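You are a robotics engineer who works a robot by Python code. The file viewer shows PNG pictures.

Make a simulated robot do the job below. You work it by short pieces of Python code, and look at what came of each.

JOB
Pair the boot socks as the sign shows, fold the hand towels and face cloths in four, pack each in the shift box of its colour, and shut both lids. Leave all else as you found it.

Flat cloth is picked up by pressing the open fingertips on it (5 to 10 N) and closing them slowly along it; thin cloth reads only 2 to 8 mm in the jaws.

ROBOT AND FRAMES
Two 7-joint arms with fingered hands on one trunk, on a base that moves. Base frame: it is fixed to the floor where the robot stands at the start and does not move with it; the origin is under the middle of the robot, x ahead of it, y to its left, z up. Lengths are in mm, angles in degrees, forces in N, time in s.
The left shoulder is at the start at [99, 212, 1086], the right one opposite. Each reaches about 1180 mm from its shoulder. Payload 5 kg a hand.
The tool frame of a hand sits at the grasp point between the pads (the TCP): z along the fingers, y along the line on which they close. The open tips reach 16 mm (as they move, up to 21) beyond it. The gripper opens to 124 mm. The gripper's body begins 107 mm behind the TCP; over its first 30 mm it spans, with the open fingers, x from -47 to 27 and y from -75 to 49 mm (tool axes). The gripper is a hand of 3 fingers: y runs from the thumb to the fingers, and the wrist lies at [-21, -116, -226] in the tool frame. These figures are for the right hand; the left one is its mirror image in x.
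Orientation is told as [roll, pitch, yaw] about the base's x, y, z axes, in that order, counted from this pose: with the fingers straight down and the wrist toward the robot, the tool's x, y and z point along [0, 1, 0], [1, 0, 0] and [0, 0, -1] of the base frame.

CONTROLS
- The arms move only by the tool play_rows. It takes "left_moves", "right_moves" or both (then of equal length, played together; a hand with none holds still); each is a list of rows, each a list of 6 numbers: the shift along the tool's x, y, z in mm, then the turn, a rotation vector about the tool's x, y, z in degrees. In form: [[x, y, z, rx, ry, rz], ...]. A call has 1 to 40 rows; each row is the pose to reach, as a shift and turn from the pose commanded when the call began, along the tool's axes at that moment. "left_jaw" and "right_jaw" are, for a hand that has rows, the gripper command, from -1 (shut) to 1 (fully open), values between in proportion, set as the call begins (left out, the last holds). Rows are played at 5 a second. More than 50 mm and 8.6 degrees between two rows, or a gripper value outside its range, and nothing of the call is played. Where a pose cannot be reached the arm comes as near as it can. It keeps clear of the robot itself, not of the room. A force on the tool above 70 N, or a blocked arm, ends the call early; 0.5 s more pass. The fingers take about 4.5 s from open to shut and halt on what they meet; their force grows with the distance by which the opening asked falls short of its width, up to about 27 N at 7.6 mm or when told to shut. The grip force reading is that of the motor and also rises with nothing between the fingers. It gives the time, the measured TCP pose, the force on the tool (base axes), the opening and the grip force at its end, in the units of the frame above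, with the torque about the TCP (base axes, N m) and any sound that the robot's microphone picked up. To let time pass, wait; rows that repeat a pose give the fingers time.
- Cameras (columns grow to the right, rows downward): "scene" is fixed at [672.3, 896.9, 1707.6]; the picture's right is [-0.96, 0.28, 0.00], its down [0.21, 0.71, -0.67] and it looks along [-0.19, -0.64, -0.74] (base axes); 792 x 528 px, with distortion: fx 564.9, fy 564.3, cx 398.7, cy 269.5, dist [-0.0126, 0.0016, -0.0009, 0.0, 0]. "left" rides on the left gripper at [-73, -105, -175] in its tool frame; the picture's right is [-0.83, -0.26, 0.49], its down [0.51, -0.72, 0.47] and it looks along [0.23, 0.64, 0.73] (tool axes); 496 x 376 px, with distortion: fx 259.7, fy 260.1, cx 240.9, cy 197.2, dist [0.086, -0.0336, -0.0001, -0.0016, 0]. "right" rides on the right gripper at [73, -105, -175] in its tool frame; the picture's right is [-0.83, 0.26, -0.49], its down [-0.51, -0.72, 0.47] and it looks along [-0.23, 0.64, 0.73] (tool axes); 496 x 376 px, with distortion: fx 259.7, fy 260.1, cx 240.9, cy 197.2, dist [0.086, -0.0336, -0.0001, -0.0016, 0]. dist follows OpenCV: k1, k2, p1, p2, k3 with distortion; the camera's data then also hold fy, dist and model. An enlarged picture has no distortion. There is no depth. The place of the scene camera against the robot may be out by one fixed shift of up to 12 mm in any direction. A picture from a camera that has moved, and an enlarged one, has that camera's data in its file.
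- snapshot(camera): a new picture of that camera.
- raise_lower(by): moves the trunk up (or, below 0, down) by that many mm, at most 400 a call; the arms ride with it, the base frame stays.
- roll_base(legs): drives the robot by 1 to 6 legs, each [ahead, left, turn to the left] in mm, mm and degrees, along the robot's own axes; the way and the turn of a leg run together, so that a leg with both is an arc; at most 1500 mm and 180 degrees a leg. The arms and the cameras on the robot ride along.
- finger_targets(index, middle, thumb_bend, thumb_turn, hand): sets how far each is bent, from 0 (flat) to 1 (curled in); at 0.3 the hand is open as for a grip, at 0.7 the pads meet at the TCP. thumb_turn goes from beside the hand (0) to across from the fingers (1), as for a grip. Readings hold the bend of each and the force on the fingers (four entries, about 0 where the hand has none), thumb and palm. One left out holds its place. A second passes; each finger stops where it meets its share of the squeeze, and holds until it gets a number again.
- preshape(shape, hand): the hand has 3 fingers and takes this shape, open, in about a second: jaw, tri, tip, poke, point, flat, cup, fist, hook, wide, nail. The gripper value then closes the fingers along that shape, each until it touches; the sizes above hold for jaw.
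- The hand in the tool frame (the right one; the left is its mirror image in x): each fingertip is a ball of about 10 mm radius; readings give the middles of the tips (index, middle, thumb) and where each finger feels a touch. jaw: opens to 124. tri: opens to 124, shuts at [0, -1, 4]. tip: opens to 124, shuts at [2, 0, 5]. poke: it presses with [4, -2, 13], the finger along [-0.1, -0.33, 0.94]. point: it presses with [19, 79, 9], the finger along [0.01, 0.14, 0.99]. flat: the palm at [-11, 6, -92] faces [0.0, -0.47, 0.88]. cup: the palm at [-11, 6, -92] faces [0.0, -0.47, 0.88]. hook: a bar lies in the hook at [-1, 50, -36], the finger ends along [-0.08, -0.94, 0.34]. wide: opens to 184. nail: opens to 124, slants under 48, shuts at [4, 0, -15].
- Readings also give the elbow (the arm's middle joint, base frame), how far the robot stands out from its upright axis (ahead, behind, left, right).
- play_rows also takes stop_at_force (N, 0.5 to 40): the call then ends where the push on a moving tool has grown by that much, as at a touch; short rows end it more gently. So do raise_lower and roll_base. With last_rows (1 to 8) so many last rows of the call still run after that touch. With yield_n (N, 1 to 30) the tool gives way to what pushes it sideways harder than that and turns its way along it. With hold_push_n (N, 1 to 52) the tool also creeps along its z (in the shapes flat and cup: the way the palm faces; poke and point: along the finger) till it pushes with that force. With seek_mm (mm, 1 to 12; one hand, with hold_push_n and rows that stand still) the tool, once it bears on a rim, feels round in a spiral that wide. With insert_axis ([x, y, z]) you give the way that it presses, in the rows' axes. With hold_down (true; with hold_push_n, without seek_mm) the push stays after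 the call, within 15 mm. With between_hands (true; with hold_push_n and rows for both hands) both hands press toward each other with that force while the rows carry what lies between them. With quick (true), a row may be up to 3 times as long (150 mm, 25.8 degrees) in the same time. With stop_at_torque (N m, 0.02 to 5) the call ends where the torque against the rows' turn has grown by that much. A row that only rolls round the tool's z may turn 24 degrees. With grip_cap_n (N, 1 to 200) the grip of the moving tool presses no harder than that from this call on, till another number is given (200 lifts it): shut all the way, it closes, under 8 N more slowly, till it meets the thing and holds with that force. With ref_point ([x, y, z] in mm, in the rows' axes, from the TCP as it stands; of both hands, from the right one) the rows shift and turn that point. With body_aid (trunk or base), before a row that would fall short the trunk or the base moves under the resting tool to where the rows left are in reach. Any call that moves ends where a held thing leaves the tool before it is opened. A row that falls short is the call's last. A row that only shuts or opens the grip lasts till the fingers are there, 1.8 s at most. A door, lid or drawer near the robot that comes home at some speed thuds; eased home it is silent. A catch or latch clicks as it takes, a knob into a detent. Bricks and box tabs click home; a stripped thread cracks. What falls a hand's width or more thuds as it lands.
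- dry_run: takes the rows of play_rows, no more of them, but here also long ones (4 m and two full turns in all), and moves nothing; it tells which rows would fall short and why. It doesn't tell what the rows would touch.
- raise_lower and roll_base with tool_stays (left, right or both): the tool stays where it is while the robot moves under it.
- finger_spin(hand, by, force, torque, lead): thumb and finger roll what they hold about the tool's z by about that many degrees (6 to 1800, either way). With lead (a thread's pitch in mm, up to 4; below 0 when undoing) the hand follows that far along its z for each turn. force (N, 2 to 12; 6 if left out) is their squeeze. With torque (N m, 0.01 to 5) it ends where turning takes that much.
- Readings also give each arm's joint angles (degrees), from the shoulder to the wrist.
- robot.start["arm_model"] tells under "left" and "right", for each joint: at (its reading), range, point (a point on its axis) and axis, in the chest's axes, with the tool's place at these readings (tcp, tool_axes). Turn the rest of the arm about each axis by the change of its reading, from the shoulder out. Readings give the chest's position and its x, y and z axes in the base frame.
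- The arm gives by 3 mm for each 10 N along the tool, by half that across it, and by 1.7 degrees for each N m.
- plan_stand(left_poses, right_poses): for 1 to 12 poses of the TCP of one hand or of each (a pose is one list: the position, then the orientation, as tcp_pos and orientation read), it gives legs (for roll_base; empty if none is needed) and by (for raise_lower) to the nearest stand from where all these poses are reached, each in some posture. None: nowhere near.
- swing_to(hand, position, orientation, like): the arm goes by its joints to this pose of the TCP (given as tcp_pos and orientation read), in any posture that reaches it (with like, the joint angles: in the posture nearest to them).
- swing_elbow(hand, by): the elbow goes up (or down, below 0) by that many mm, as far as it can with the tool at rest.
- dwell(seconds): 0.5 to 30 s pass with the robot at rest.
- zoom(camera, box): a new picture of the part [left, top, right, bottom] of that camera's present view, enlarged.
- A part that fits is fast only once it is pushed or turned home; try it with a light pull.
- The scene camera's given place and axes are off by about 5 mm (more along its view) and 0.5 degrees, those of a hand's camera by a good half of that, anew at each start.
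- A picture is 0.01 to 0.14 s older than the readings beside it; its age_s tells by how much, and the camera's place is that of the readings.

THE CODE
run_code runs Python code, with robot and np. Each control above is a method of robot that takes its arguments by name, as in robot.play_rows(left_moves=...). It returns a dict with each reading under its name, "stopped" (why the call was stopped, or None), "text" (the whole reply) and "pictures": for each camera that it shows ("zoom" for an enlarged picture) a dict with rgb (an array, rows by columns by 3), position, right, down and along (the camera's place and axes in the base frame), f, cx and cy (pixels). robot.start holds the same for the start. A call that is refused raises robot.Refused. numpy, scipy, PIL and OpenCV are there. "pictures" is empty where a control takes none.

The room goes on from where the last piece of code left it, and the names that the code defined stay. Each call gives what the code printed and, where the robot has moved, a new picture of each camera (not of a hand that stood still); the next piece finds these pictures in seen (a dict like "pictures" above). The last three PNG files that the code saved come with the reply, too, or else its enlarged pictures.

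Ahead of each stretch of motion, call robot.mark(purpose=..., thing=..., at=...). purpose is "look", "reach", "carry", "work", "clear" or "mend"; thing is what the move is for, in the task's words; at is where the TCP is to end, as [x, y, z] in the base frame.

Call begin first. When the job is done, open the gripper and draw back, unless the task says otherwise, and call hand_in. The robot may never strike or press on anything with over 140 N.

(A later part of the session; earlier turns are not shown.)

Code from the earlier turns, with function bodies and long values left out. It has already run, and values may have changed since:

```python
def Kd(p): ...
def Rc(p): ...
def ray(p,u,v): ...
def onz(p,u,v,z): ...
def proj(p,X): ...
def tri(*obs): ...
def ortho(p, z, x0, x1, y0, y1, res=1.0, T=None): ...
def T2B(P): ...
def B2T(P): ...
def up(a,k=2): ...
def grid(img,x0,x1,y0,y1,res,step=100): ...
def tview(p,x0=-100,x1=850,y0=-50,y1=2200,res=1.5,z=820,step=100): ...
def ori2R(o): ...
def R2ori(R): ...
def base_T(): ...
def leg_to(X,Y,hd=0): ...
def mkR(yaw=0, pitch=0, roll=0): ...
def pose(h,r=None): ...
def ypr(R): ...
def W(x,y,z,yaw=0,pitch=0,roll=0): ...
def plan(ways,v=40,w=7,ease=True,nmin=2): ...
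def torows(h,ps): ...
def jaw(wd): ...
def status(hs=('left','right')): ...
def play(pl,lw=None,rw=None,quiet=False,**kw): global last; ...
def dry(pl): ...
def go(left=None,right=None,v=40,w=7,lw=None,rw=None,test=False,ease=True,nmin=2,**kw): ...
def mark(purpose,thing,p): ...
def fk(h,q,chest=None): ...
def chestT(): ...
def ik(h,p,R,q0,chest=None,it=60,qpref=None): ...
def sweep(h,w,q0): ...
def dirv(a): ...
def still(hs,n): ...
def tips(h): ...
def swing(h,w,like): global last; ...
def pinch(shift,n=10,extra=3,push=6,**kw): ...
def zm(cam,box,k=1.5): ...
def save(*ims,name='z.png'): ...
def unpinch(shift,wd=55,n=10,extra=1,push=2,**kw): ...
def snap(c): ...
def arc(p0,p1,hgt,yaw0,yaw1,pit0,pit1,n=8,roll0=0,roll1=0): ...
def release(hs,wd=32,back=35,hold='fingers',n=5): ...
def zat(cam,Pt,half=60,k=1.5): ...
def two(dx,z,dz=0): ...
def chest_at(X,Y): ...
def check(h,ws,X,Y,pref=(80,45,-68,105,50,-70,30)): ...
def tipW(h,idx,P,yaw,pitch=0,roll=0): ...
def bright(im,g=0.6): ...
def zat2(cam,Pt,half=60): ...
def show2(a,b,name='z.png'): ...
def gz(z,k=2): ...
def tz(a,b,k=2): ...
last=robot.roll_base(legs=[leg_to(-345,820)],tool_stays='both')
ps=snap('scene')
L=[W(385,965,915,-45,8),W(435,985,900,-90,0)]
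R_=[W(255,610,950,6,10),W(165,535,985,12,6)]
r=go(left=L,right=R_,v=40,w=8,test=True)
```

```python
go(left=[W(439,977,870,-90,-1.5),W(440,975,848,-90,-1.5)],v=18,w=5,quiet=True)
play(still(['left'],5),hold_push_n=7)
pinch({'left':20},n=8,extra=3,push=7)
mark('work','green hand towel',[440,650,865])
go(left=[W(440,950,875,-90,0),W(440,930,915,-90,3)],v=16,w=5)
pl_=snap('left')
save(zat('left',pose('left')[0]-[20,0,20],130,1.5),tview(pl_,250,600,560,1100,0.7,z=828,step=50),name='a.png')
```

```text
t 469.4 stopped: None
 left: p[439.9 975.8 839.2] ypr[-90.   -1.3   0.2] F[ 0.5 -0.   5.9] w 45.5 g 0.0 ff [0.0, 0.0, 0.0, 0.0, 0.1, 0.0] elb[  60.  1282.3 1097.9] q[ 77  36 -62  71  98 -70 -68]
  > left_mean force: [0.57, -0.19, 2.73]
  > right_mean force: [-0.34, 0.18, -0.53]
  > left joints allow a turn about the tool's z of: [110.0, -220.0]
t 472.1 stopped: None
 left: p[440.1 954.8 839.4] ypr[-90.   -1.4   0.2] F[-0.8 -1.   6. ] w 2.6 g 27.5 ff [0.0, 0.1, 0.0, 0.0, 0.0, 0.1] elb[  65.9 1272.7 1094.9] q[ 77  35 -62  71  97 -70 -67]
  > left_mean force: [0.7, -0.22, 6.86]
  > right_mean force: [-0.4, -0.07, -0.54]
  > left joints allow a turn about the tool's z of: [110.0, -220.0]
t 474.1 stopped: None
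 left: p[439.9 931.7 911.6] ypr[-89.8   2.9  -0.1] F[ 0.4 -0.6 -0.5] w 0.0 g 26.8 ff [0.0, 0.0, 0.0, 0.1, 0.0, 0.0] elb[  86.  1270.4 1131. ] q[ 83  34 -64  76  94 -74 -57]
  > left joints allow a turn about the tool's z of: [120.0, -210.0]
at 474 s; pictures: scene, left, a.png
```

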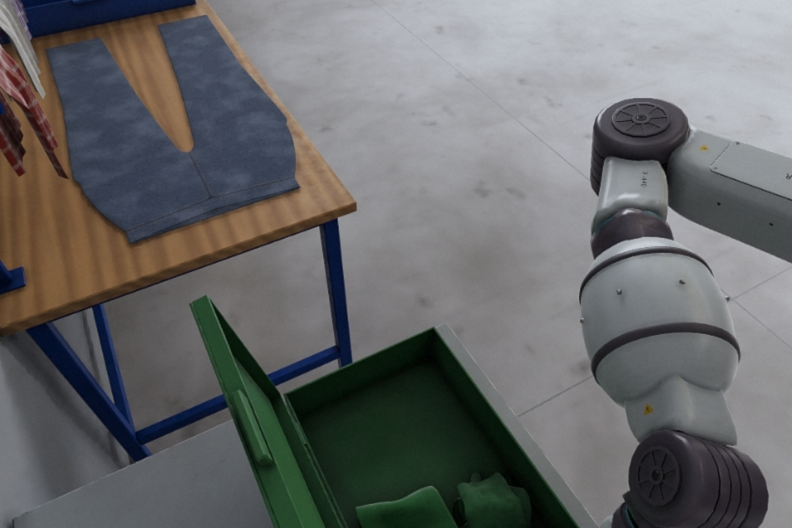

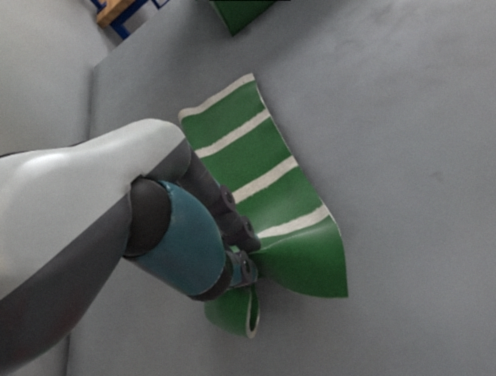

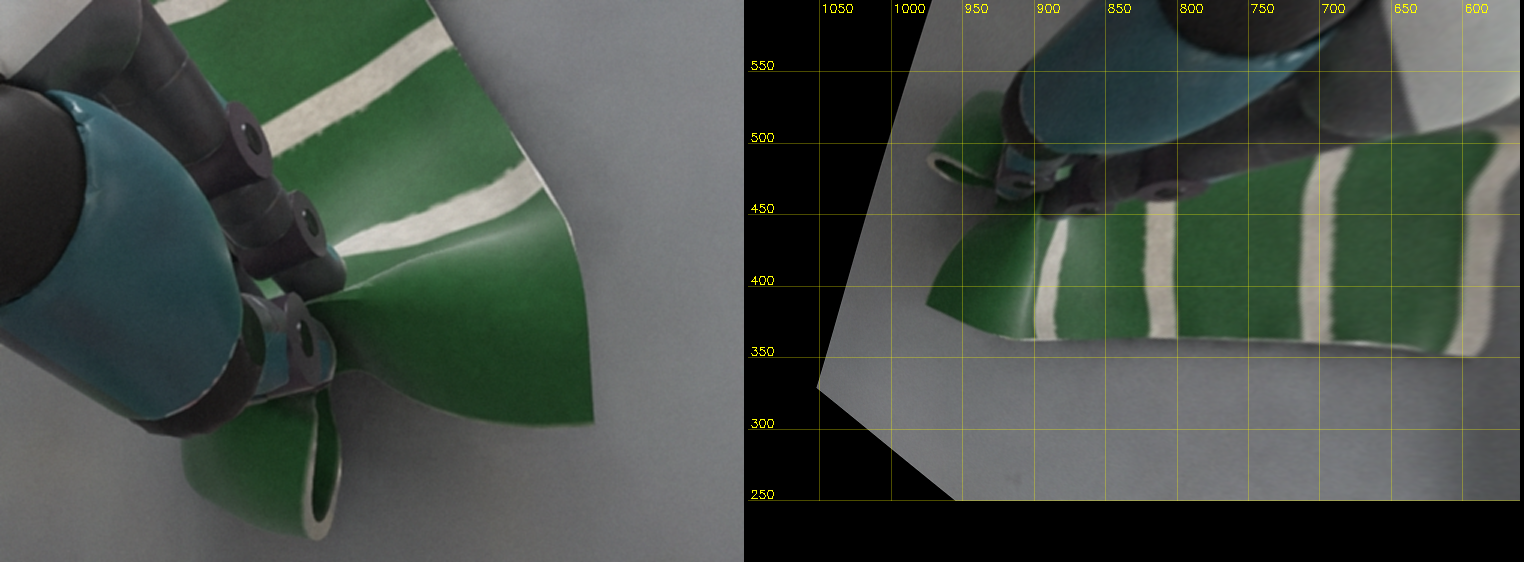

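```python
L=[W(440,880,955,-90,8),W(440,805,975,-90,14),W(439,730,955,-90,20),W(438,675,915,-90,25)]
go(left=L,v=22,w=5)
pl_=snap('left')
save(zat('left',pose('left')[0]-[20,0,20],150,1.5),tview(pl_,250,600,500,950,0.7,z=828,step=50),name='a.png')
```

```text
t 477.7 stopped: None
 left: p[437.7 674.9 915.9] ypr[-90.   25.    0.1] F[ 0.6 -0.5 -0.3] w 0.0 g 27.0 ff [0.0, 0.0, 0.0, 0.1, 0.0, 0.0] elb[ 172.7 1023.  1176.1] q[ 94   4 -78  60  77 -81 -36]
  > left joints allow a turn about the tool's z of: [40.0, -160.0]
at 478 s; pictures: scene, left, a.png
```

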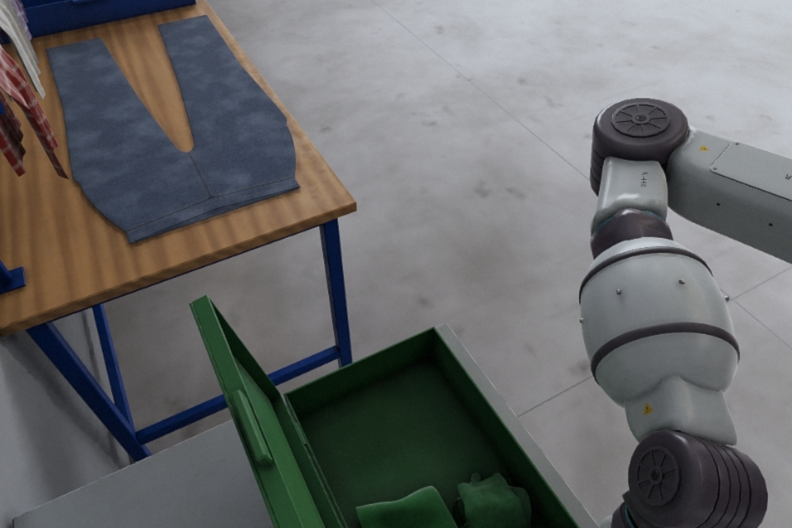

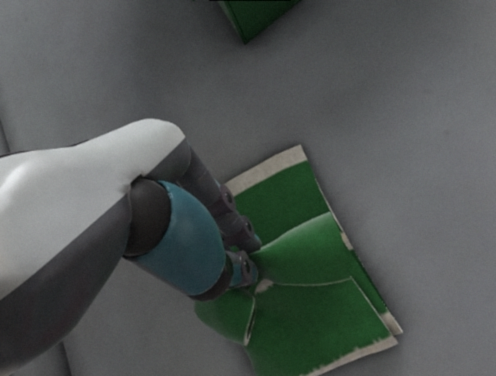

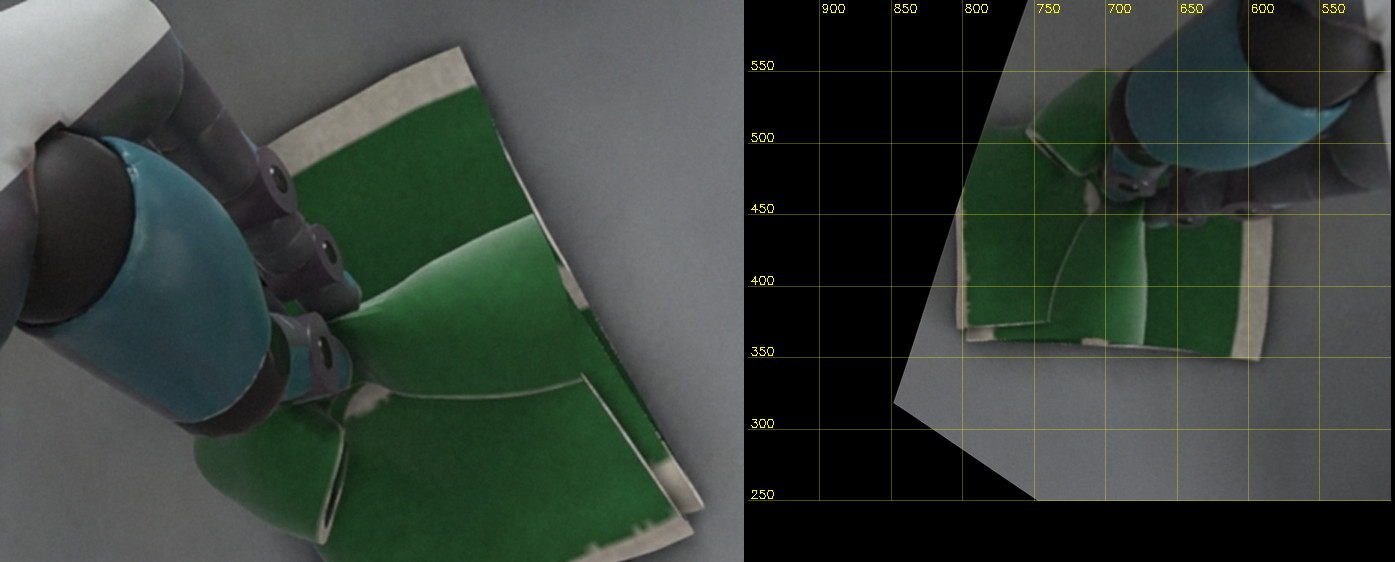

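```python
go(left=[W(437,652,885,-90,28),W(437,641,863,-90,30)],v=14,w=5,quiet=True)
mark('clear','green hand towel',[437,665,920])
go(left=[W(437,643,867,-90,29),W(437,654,895,-90,22),W(437,668,925,-90,14)],v=13,w=4,lw=55)
pl_=snap('left')
save(zat('left',pose('left')[0]-[20,0,50],150,1.5),tview(pl_,250,600,500,950,0.7,z=832,step=50),name='a.png')
```

```text
t 481.5 stopped: None
 left: p[436.9 668.1 925.7] ypr[-90.   13.9   0.1] F[ 0.6 -0.1 -0.2] w 55.4 g 0.0 ff [0.0, 0.0, 0.1, 0.0, 0.0, 0.1] elb[ 170.  1063.2 1174.1] q[ 93   9 -78  64  85 -73 -38]
  > left joints allow a turn about the tool's z of: [50.0, -180.0]
at 481 s; pictures: scene, left, a.png
```

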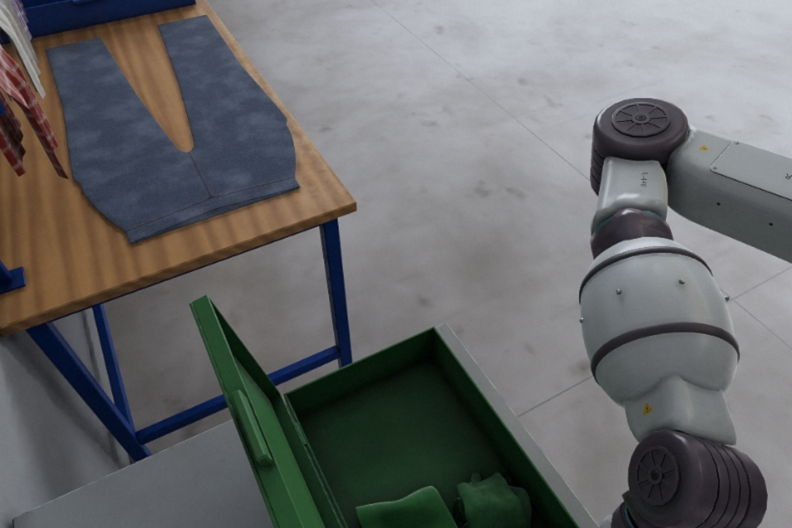

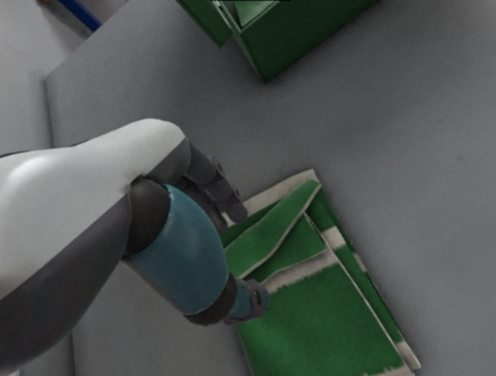

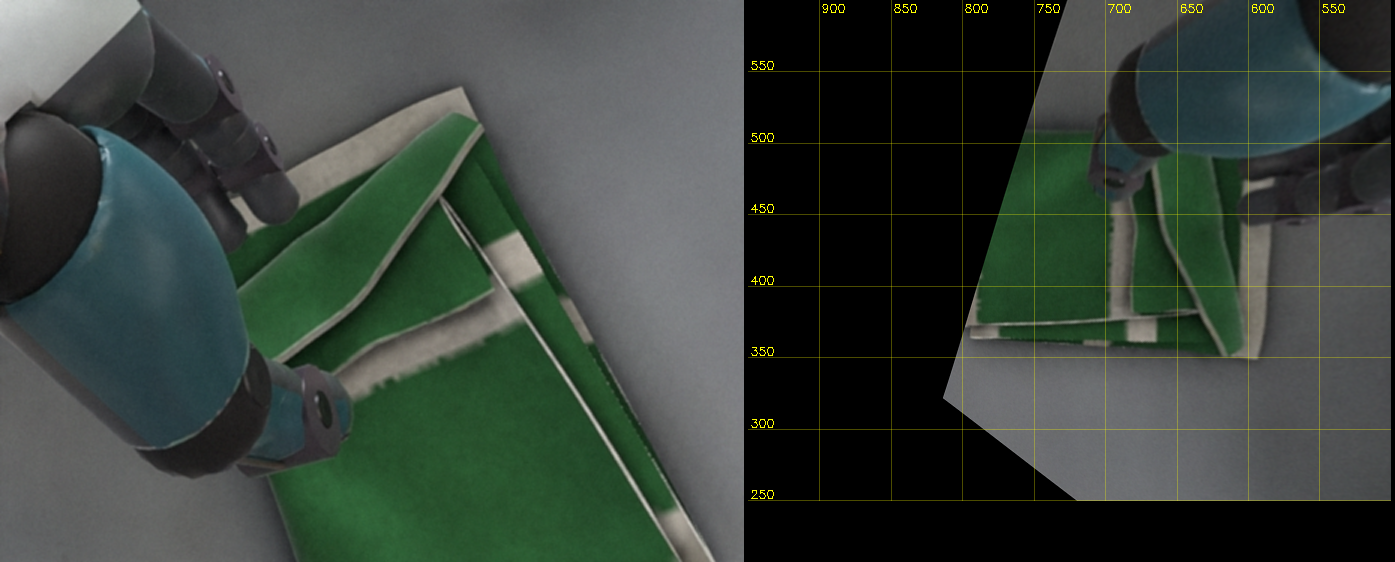

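```python
prof=[(-4,16),(1,0),(52,0),(80,4),(104,10),(114,48)]
L=[tipW('left',2,[432,700-d,848+dz],-90,-12) for d,dz in prof]
r=go(left=L,v=15,w=5,test=True); print(r['text'][:40], L[-1][0])
if 'every row' in r['text']:
    mark('work','green hand towel',L[-1][0])
    go(left=L,v=15,w=5,quiet=True)
    mark('reach','green hand towel',[437,790,850])
    go(left=[W(436,640,950,-90,-12),W(437,760,935,-90,-14)],v=30,w=5,lw=50)
    pl_=snap('left')
    save(zat('left',[430,690,830],130,1.5),tview(pl_,250,600,500,950,0.7,z=832,step=50),name='a.png')
```

```text
dry 18 rows: every row is in reach
left fingertips at the last pose, as now bent (base frame): [[706.0, 883.0, 910.0], [728.0, 889.0, 911.0], [697.0, 958.0, 895.0]]
every row is in reach
left fingertips at [431.7 548.6 908. ]
t 487.7 stopped: None
 left: p[436.7 760.  935.5] ypr[-90.1 -14.    0. ] F[ 0.4 -0.8 -0.1] w 50.8 g 0.0 ff [0.0, 0.1, 0.0, 0.1, 0.0, 0.0] elb[ 108.6 1196.6 1096.9] q[ 80  25 -61  75 100 -64 -56]
  > left joints allow a turn about the tool's z of: [120.0, -210.0]
at 488 s; pictures: scene, left, a.png
```

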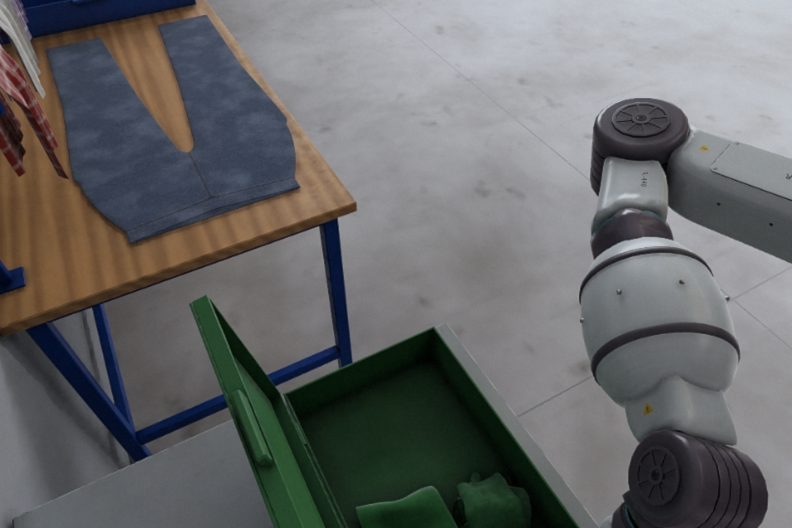

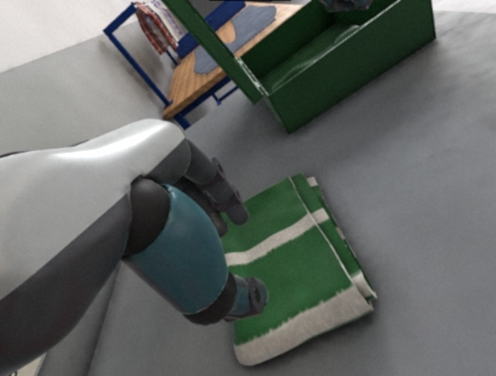

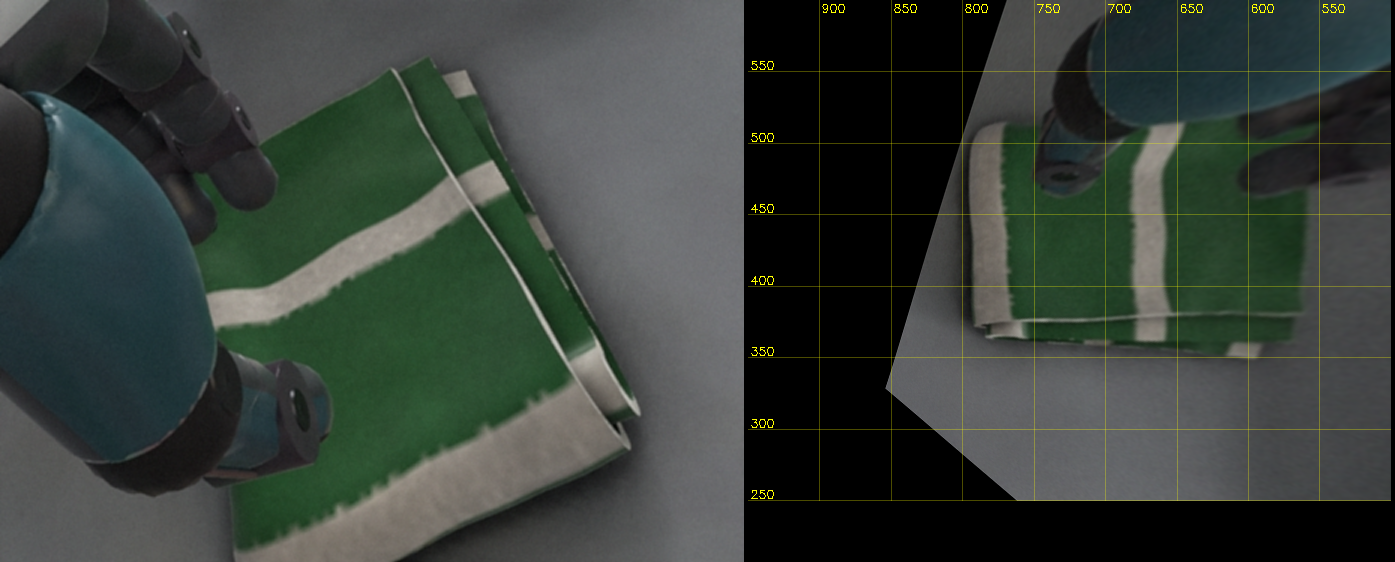

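```python
w1=tipW('left',2,[438,813,862],-90,-18); w2=tipW('left',2,[438,812,836],-90,-18)
mark('reach','green hand towel',w2[0])
go(left=[w1,w2],v=18,w=5,quiet=True)
play(still(['left'],4),hold_push_n=3)
print(tips('left'))
a=zat('left',[438,790,835],100,1.4)
pinch({'left':[0,-16,0]},n=8,extra=3,push=4)
print(tips('left'))
b=zat('left',[438,790,835],100,1.4); save(a,b,name='a.png')
```

```text
t 490.4 stopped: None
 left: p[437.5 777.1 846.2] ypr[-90.  -17.8  -0.1] F[ 0.7 -0.8  0.9] w 50.8 g 0.1 ff [0.0, 0.0, 0.0, 0.0, 1.0, 0.1] elb[  83.3 1189.  1051.2] q[ 74  24 -59  68 103 -61 -68]
  > left_mean force: [0.5, -0.49, 0.11]
  > left_touch: [-, -, [-5.3, -40.9, 15.9]]
  > right_mean force: [-0.34, -0.09, -0.17]
  > left joints allow a turn about the tool's z of: [110.0, -220.0]
[[429.7 741.9 852.3]
 [452.4 742.9 853.4]
 [438.3 810.7 831.7]]
t 493.1 stopped: None
 left: p[437.3 759.8 843.7] ypr[-90.  -17.9   0. ] F[ 1.4 -1.5  4.5] w 8.2 g 27.0 ff [0.1, 0.0, 0.0, 0.0, 0.0, 0.0] elb[  86.7 1177.  1049.1] q[ 74  22 -59  67 102 -61 -68]
  > left_mean force: [1.09, -0.34, 3.84]
  > right_mean force: [-0.29, -0.03, -0.37]
  > left joints allow a turn about the tool's z of: [110.0, -220.0]
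[[428.1 749.3 841.3]
 [453.4 749.5 841.4]
 [435.8 777.  834.2]]
at 494 s; pictures: scene, left, a.png
```

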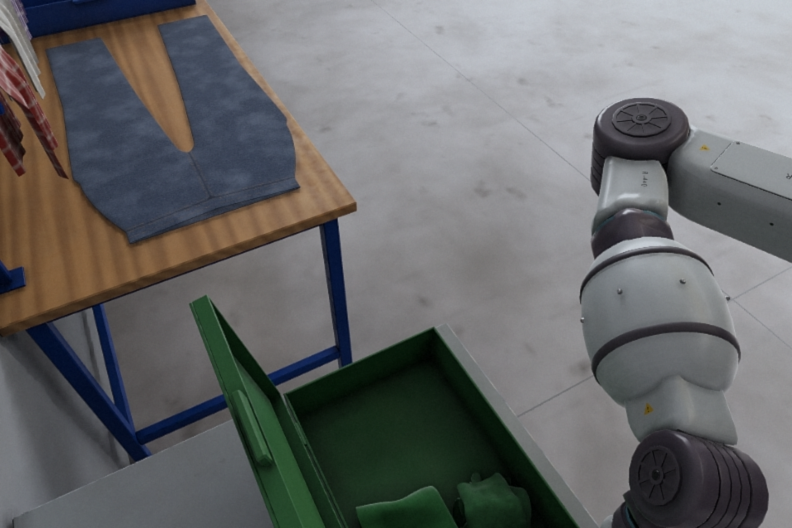

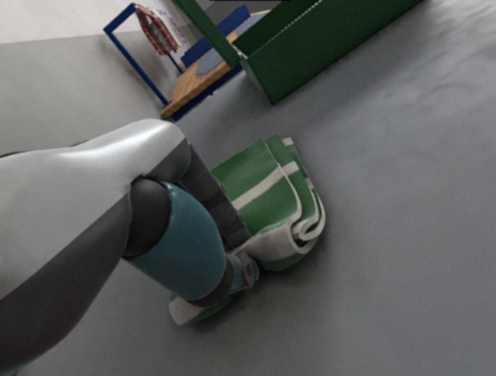

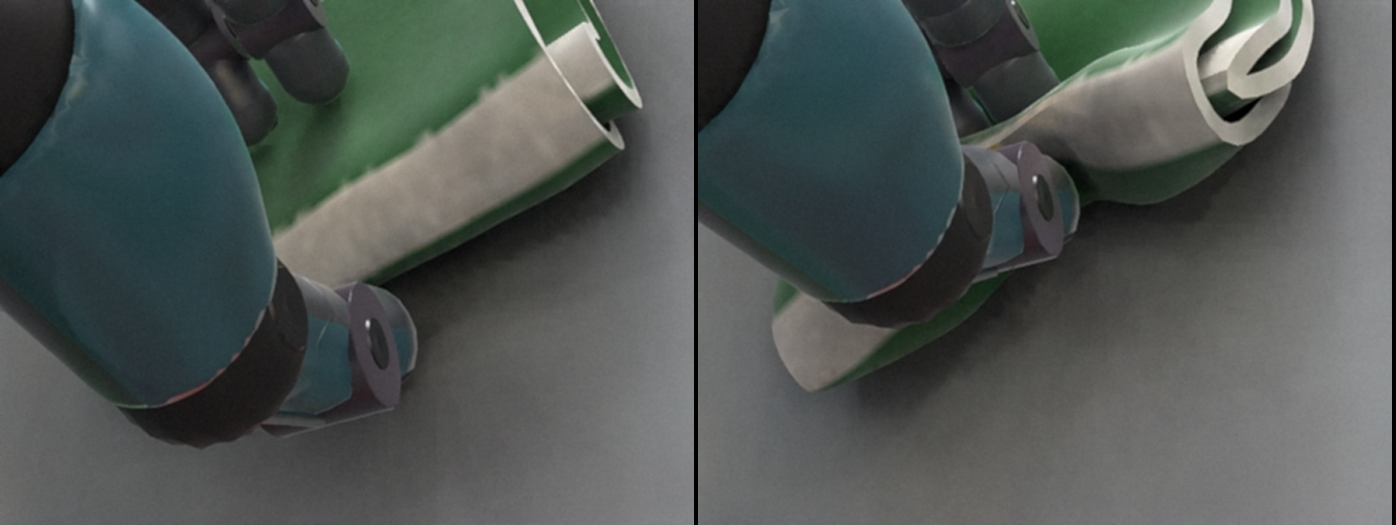

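```python
mark('carry','green hand towel',[125,150,875])
go(left=[W(437,752,880,-90,-14),W(434,730,980,-90,-8),W(425,730,1085,-88,-4)],v=24,w=5,quiet=True)
print(last['stopped'],last['left_width'])
pl_=snap('left'); a=zat('left',pose('left')[0]-[0,0,60],130,1.4)
if not last['stopped']:
    L=[W(380,790,1130,-50,0),W(300,850,1150,0,0)]
    r=go(left=L,v=35,w=7,test=True); print(r['text'][:150])
    if 'every row' in r['text']: go(left=L,v=35,w=7)
b=zat('left',pose('left')[0]-[0,0,60],130,1.4); save(a,b,name='a.png')
```

```text
None 0.0
dry 15 rows: every row is in reach
left fingertips at the last pose, as now bent (base frame): [[516.0, 1180.0, 1145.0], [511.0, 1203.0, 1145.0], [491.0, 1182.0, 1145.0]]
every row is in reach
left fingertips at the last pose, as now bent (base frame): [[516.0, 1180.0, 1145.0], [511.0, 1203.0, 1145.0], [491.0, 1182.0, 1
t 501.2 stopped: None
 left: p[ 298.9  848.8 1149.9] ypr[0.  0.2 0.3] F[ 0.2 -0.2 -0.5] w 0.0 g 26.8 ff [0.0, 0.0, 0.0, 0.1, 0.0, 0.0] elb[ 110.  1287.5 1250. ] q[ 101   37  -69  123   54 -100   76]
  > left joints allow a turn about the tool's z of: [240.0, -120.0]
at 502 s; pictures: scene, left, a.png
```

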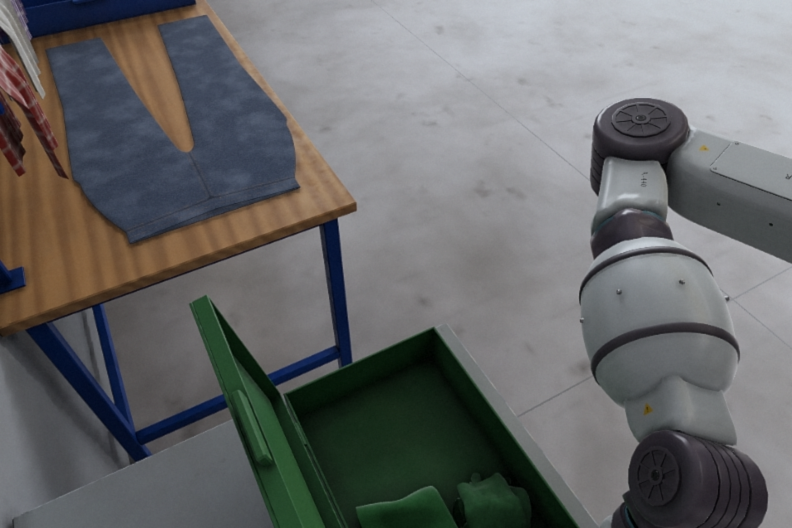

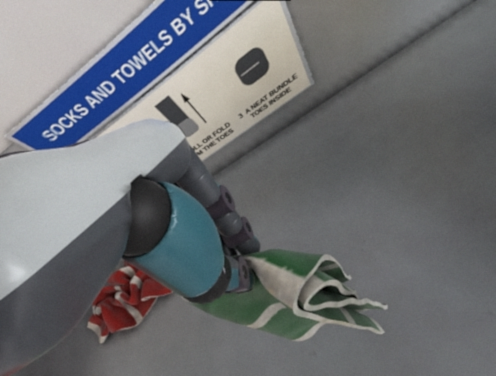

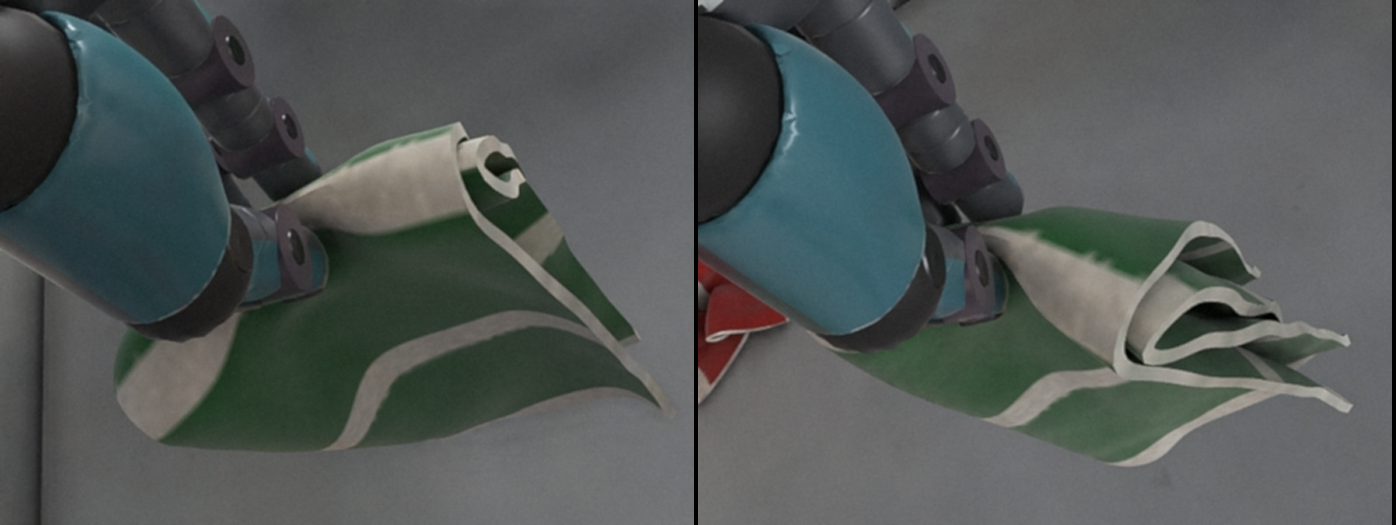

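```python
last=robot.roll_base(legs=[leg_to(-430,125)]); status(); print(base_T())
ps=snap('scene'); pl_=snap('left')
save(bright(zat('left',pose('left')[0]-[0,0,120],170,1.4)),bright(tview(pl_,0,420,0,460,0.7,z=917,step=50)),name='a.png')
```

```text
t 511.0 stopped: None
 left: p[ 217.6  139.1 1149.8] ypr[0.5 0.2 0.4] F[ 0.2  0.1 -0.5] w 0.0 g 26.1 ff [0.1, 0.1, 0.0, 0.0, 0.1, 0.1] elb[  23.5  574.4 1249.8] q[ 101   37  -70  123   54 -100   76]
 right: p[  87.  -176.6  986.1] ypr[12.2  6.1  0. ] F[-0.4 -0.3 -0.2] w 54.1 g 0.1 ff [0.0, 0.0, 0.1, 0.1, 0.1, 0.0] elb[-257.  -575.1 1250.1] q[ 77  79 -68 138  54 -67  52]
(array([-422.4,   99.6]), 0.25)
at 512 s; pictures: scene, right, left, a.png
```

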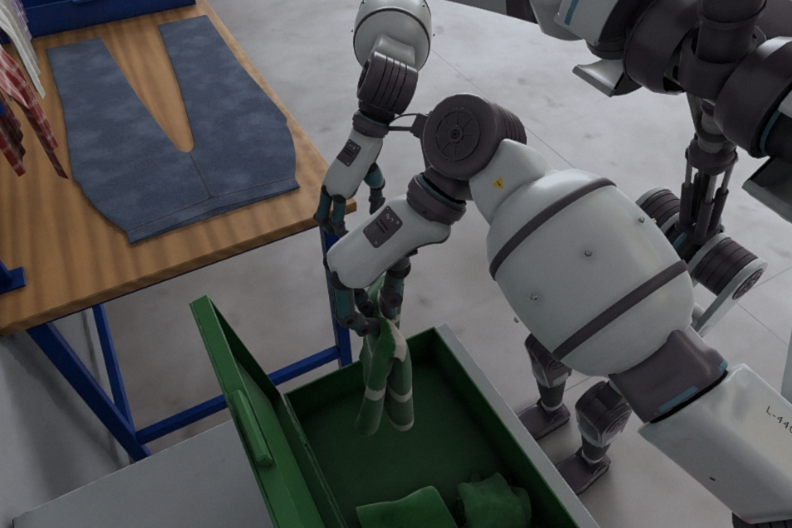

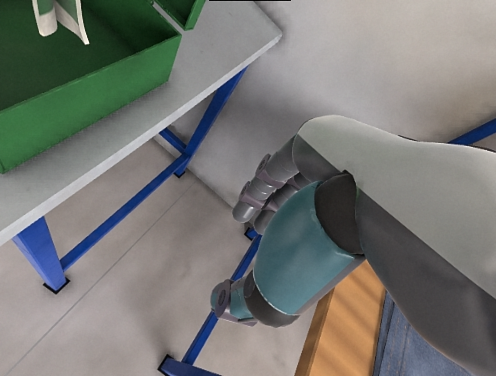

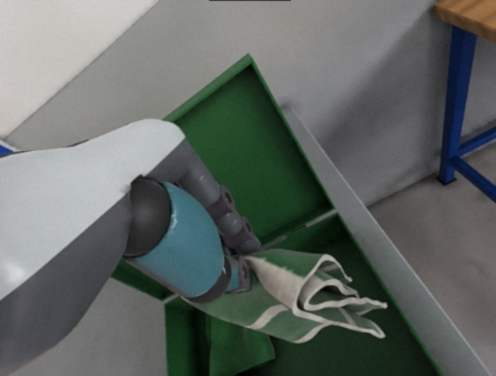

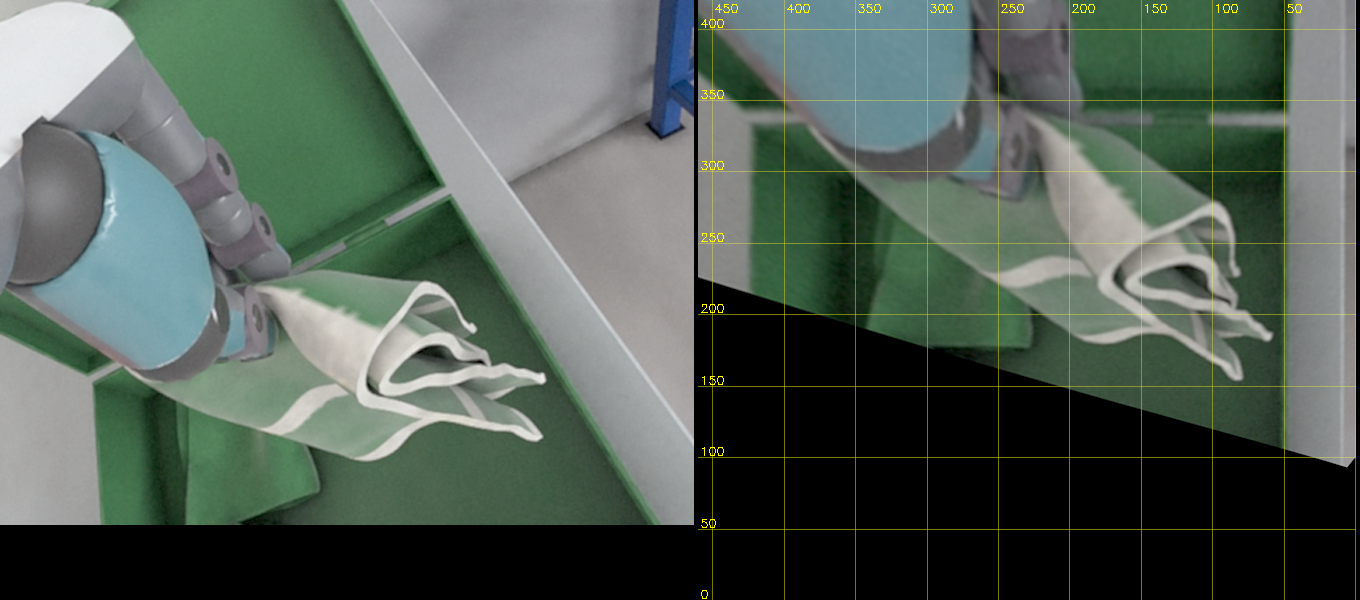

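```python
a=bright(zm('scene',[270,250,510,450],1.0)); b=zm('right',[0,0,160,121],1.4)
save(a,b,name='a.png'); print(a.shape)
pr_=snap('right'); ps=snap('scene')
for nm,(u,v) in dict(l=(42,36),r=(87,43)).items():
    print(nm,[B2T(onz(pr_,u,v,z)).round(0) for z in (900,920,940)])
for nm,(u,v) in dict(l=(364,435),r=(404,431)).items():
    print(nm,[B2T(onz(ps,u,v,z)).round(0) for z in (900,920,940)])
print(proj(ps,T2B(pose('left')[0])))
```

```text
(524, 792, 3)
l [array([176., 125., 900.]), array([162., 107., 920.]), array([148.,  88., 940.])]
r [array([211., 101., 900.]), array([195.,  85., 920.]), array([179.,  68., 940.])]
l [array([256., 167., 900.]), array([259., 176., 920.]), array([263., 185., 940.])]
r [array([199., 190., 900.]), array([204., 199., 920.]), array([209., 207., 940.])]
[[372.4 312.6]]
at 512 s; pictures: a.png
```

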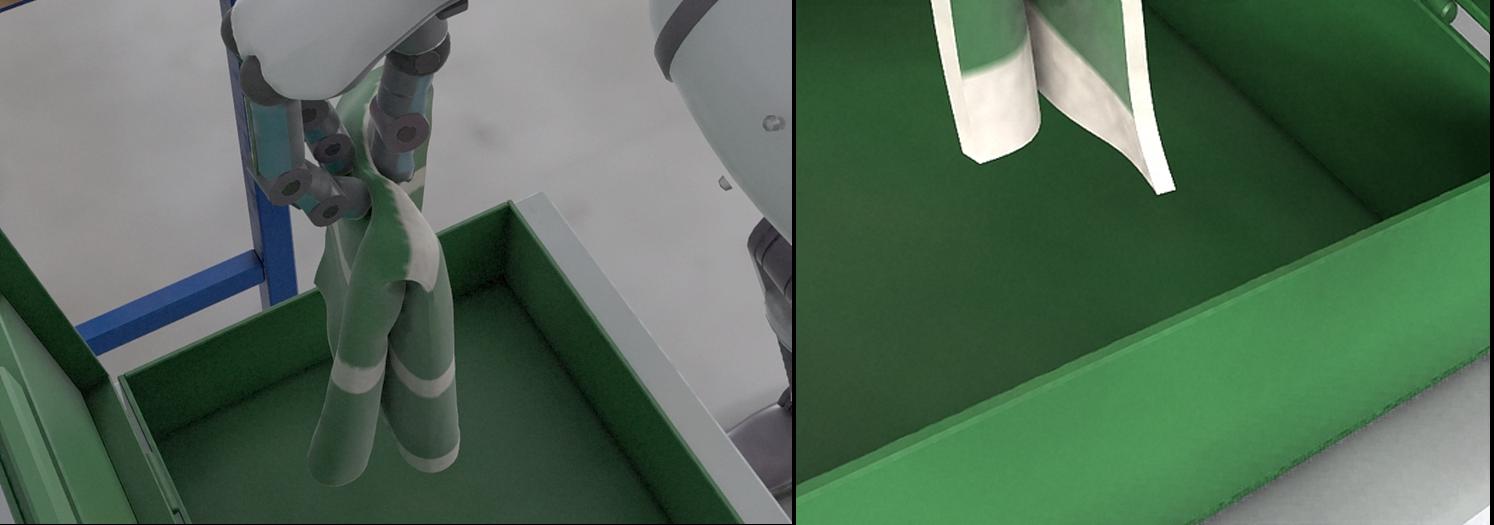

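```python
def onY(p,u,v,Y):
    a=B2T(onz(p,u,v,1000)); b=B2T(onz(p,u,v,1200)); t=(Y-a[1])/(b[1]-a[1]); return a+(b-a)*t
P=pose('left')[0]
for nm,(u,v) in dict(thumbtip=(398,170),knuckle=(405,132),knuckleback=(431,130),upper=(428,60),upperback=(449,50),fingertip=(355,198),fknuckle=(270,190)).items():
    Y=P[1]+(0 if 'f'!=nm[0] else 16)+(10 if nm in('knuckle','upper','knuckleback','upperback') else 0)
    print(nm,(onY(ps,270+u/3.3,250+v/3.3,Y)-P).round(0))
pl_=snap('left')
for nm,(u,v) in dict(rimR1=(340,215),rimR2=(432,370),backL=(165,302)).items(): print(nm,B2T(onz(pl_,u,v,917)).round(0))
for nm,(u,v) in dict(FR=(437,326),BR=(285,395),F2=(575,495)).items(): print(nm,B2T(onz(ps,u,v,917)).round(0))
pr_=snap('right')
for nm,(u,v) in dict(BR=(181,36),R2=(0,107)).items(): print(nm,B2T(onz(pr_,u,v,917)).round(0))
```

```text
thumbtip [-26.   0.   7.]
knuckle [-24.  10.  41.]
knuckleback [-34.  10.  36.]
upper [-33.  10.  75.]
upperback [-41.  10.  76.]
fingertip [ 0. 16. 24.]
fknuckle [33. 16. 48.]
rimR1 [325.  46. 917.]
rimR2 [113.  55. 917.]
backL [336. 420. 917.]
FR [ 59.  55. 917.]
BR [338.  55. 917.]
F2 [ 41. 395. 917.]
BR [324.  52. 917.]
R2 [ 79.  58. 917.]
at 512 s; pictures: none, as the robot has not moved
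```

```python
mark('carry','green hand towel',[128,148,878])
L1=[W(262,146,1112,0,-16),W(305,148,1078,0,-27),W(308,148,1062,0,-28)]
L2=[W(296,148,1053,0,-28),W(262,148,1040,0,-28),W(218,148,1003,0,-26),W(168,148,942,0,-22),W(135,148,895,0,-18)]
r=go(left=L1+L2,v=20,w=5,test=True); print(r['text'][:100])
if 'every row' in r['text']:
    go(left=L1,v=22,w=5)
    save(bright(zm('scene',[220,280,520,480],1.0)),bright(zat('left',[280,148,900],170,1.4)),name='a.png')
```

```text
dry 21 rows: every row is in reach
left fingertips at the last pose, as now bent (base frame): [[505.0, 459.0, 891.0], [506.0, 482.0, 890.0], [484.0, 469.0, 884.0]]
every row is in reach
left fingertips at the last pose, as now bent (base frame): [[505.0, 459.0, 89
t 514.1 stopped: None
 left: p[ 308.4  147.  1062.4] ypr[  0.2 -27.9  -0.2] F[-0.1 -0.3 -0.6] w 0.0 g 27.1 ff [0.0, 0.1, 0.0, 0.1, 0.0, 0.0] elb[  -8.4  596.8 1181.9] q[ 91  41 -81 123  11 -83  82]
  > left joints allow a turn about the tool's z of: [260.0, -40.0]
at 515 s; pictures: scene, left, a.png
```

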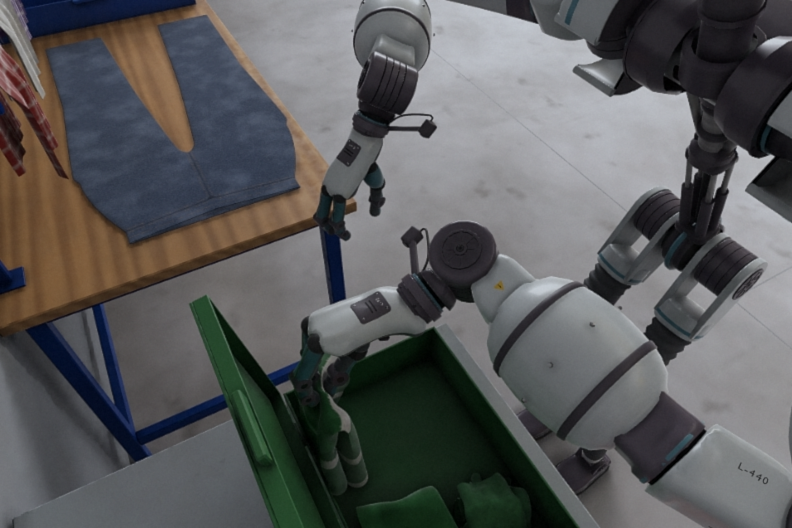

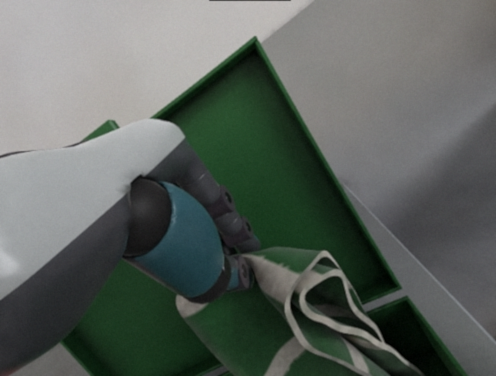

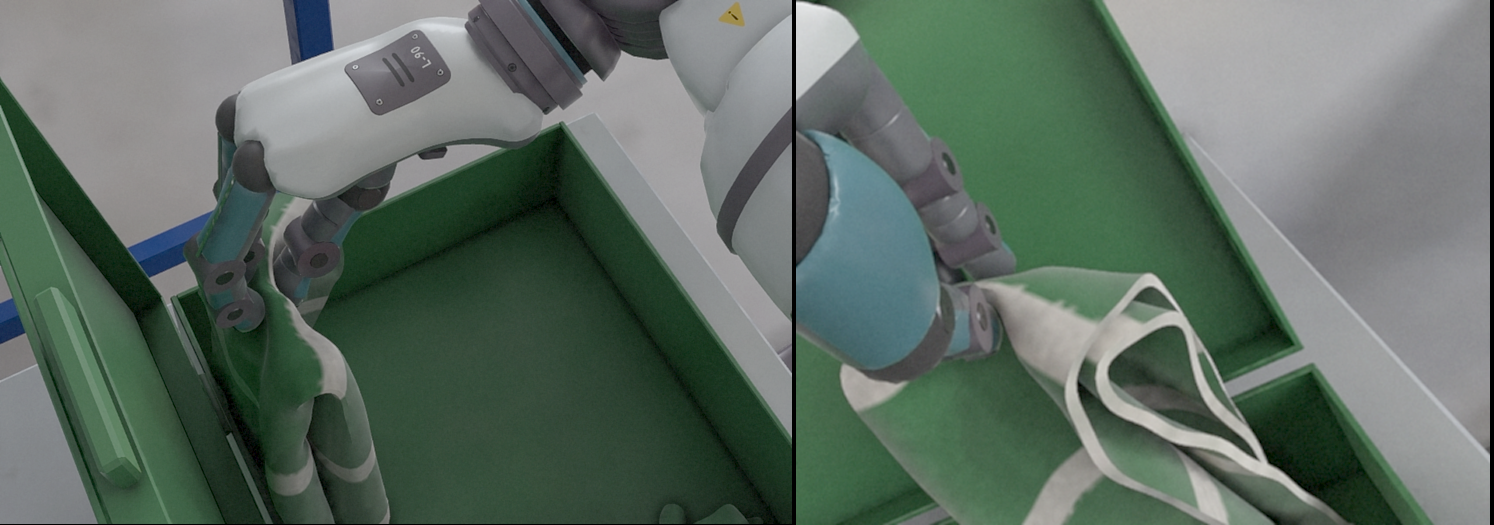

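```python
ps=snap('scene'); print([B2T(onz(ps,u,v,830)).round(0) for u,v in [(337,494),(358,486)]])
go(left=L2,v=20,w=5)
save(bright(zm('scene',[260,300,560,500],1.0)),bright(zat('left',[200,148,850],170,1.4)),name='a.png')
```

```text
[array([323., 203., 830.]), array([290., 207., 830.])]
t 518.7 stopped: None
 left: p[135.  148.9 894.7] ypr[ -0.4 -18.2   0.4] F[ 0.  -0.4  0.1] w 0.0 g 27.1 ff [0.1, 0.1, 0.0, 0.0, 0.1, 0.0] elb[ -64.6  611.3 1094.8] q[ 76  43 -91 134   0 -91  90]
  > left joints allow a turn about the tool's z of: [100.0, -30.0]
at 519 s; pictures: scene, left, a.png
```

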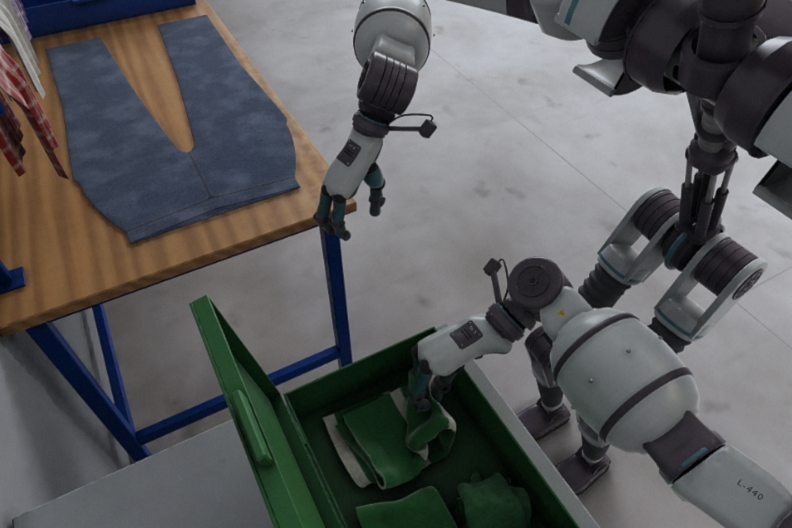

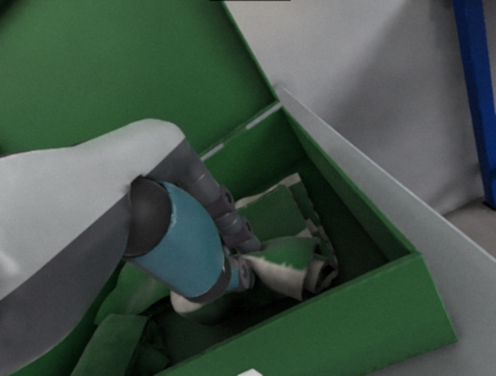

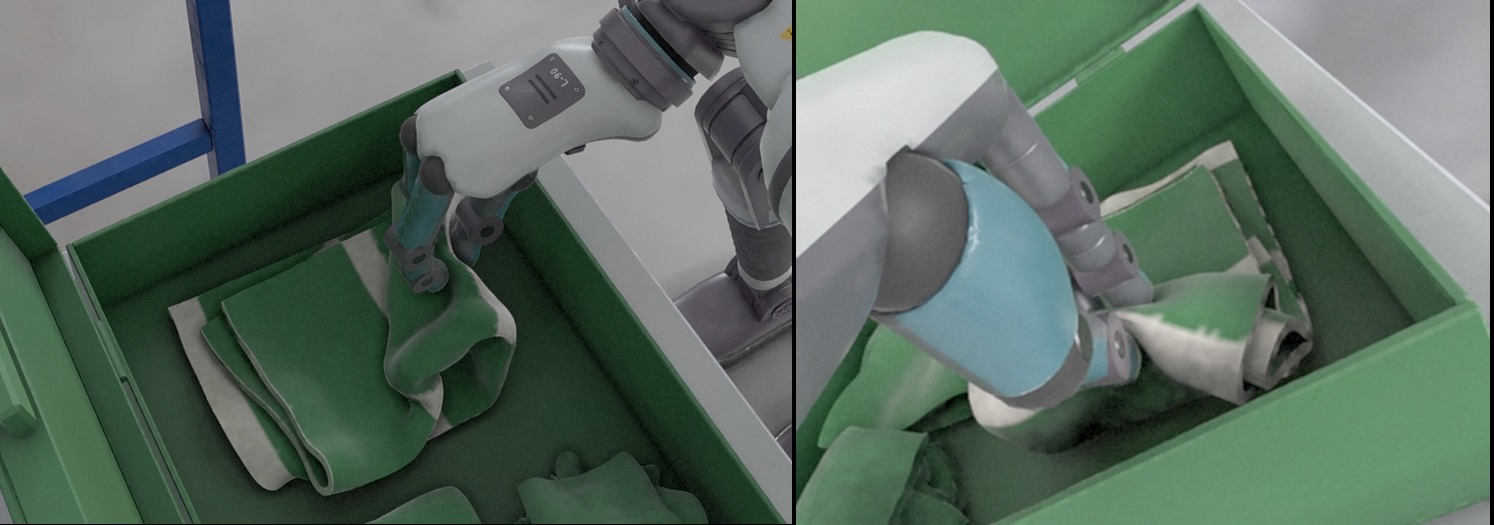

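```python
go(left=[W(122,148,878,0,-14),W(113,148,864,0,-11)],v=10,w=4,stop_at_force=4)
mark('clear','green hand towel',[150,150,990])
p=pose('left')[0]
go(left=[W(p[0]+4,148,p[2]+1,0,-10),W(p[0]+8,148,p[2]+12,0,-7),W(p[0]+14,148,p[2]+45,0,-3)],v=9,w=4,lw=36,quiet=True)
go(left=[W(150,160,1000,0,0)],v=30,w=5)
ps=snap('scene'); pl_=snap('left')
save(bright(zm('scene',[290,330,560,510],1.0)),bright(tview(pl_,40,360,30,330,0.6,z=835,step=50)),name='a.png')
```

```text
t 520.9 stopped: stopped in row 6 (left hand): the force on the tool changed by as much as was asked; the commanded pose now lies on the row's line, as far along as the tool got
 left: p[117.  148.1 871.6] ypr[  0.3 -11.8  -0.1] F[ 0.6 -0.2  0.7] w 0.0 g 26.4 ff [0.0, 0.0, 0.1, 0.1, 0.0, 0.0] elb[ -66.9  611.  1088.9] q[ 76  43 -91 134   6 -91  91]
  > left joints allow a turn about the tool's z of: [90.0, -30.0]
  > stopped in row 6 (left hand): the force on the tool changed by as much as was asked; the commanded pose now lies on the row's line, as far along as the tool got
t 524.1 stopped: None
 left: p[ 150.4  159.7 1000.3] ypr[0.2 0.2 0. ] F[-0.1  0.  -0.3] w 37.3 g 0.1 ff [0.0, 0.0, 0.0, 0.0, 0.1, 0.1] elb[ -29.   614.6 1164.1] q[ 87  43 -76 133  38 -95  82]
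  > left joints allow a turn about the tool's z of: [250.0, -80.0]
at 524 s; pictures: scene, left, a.png
```

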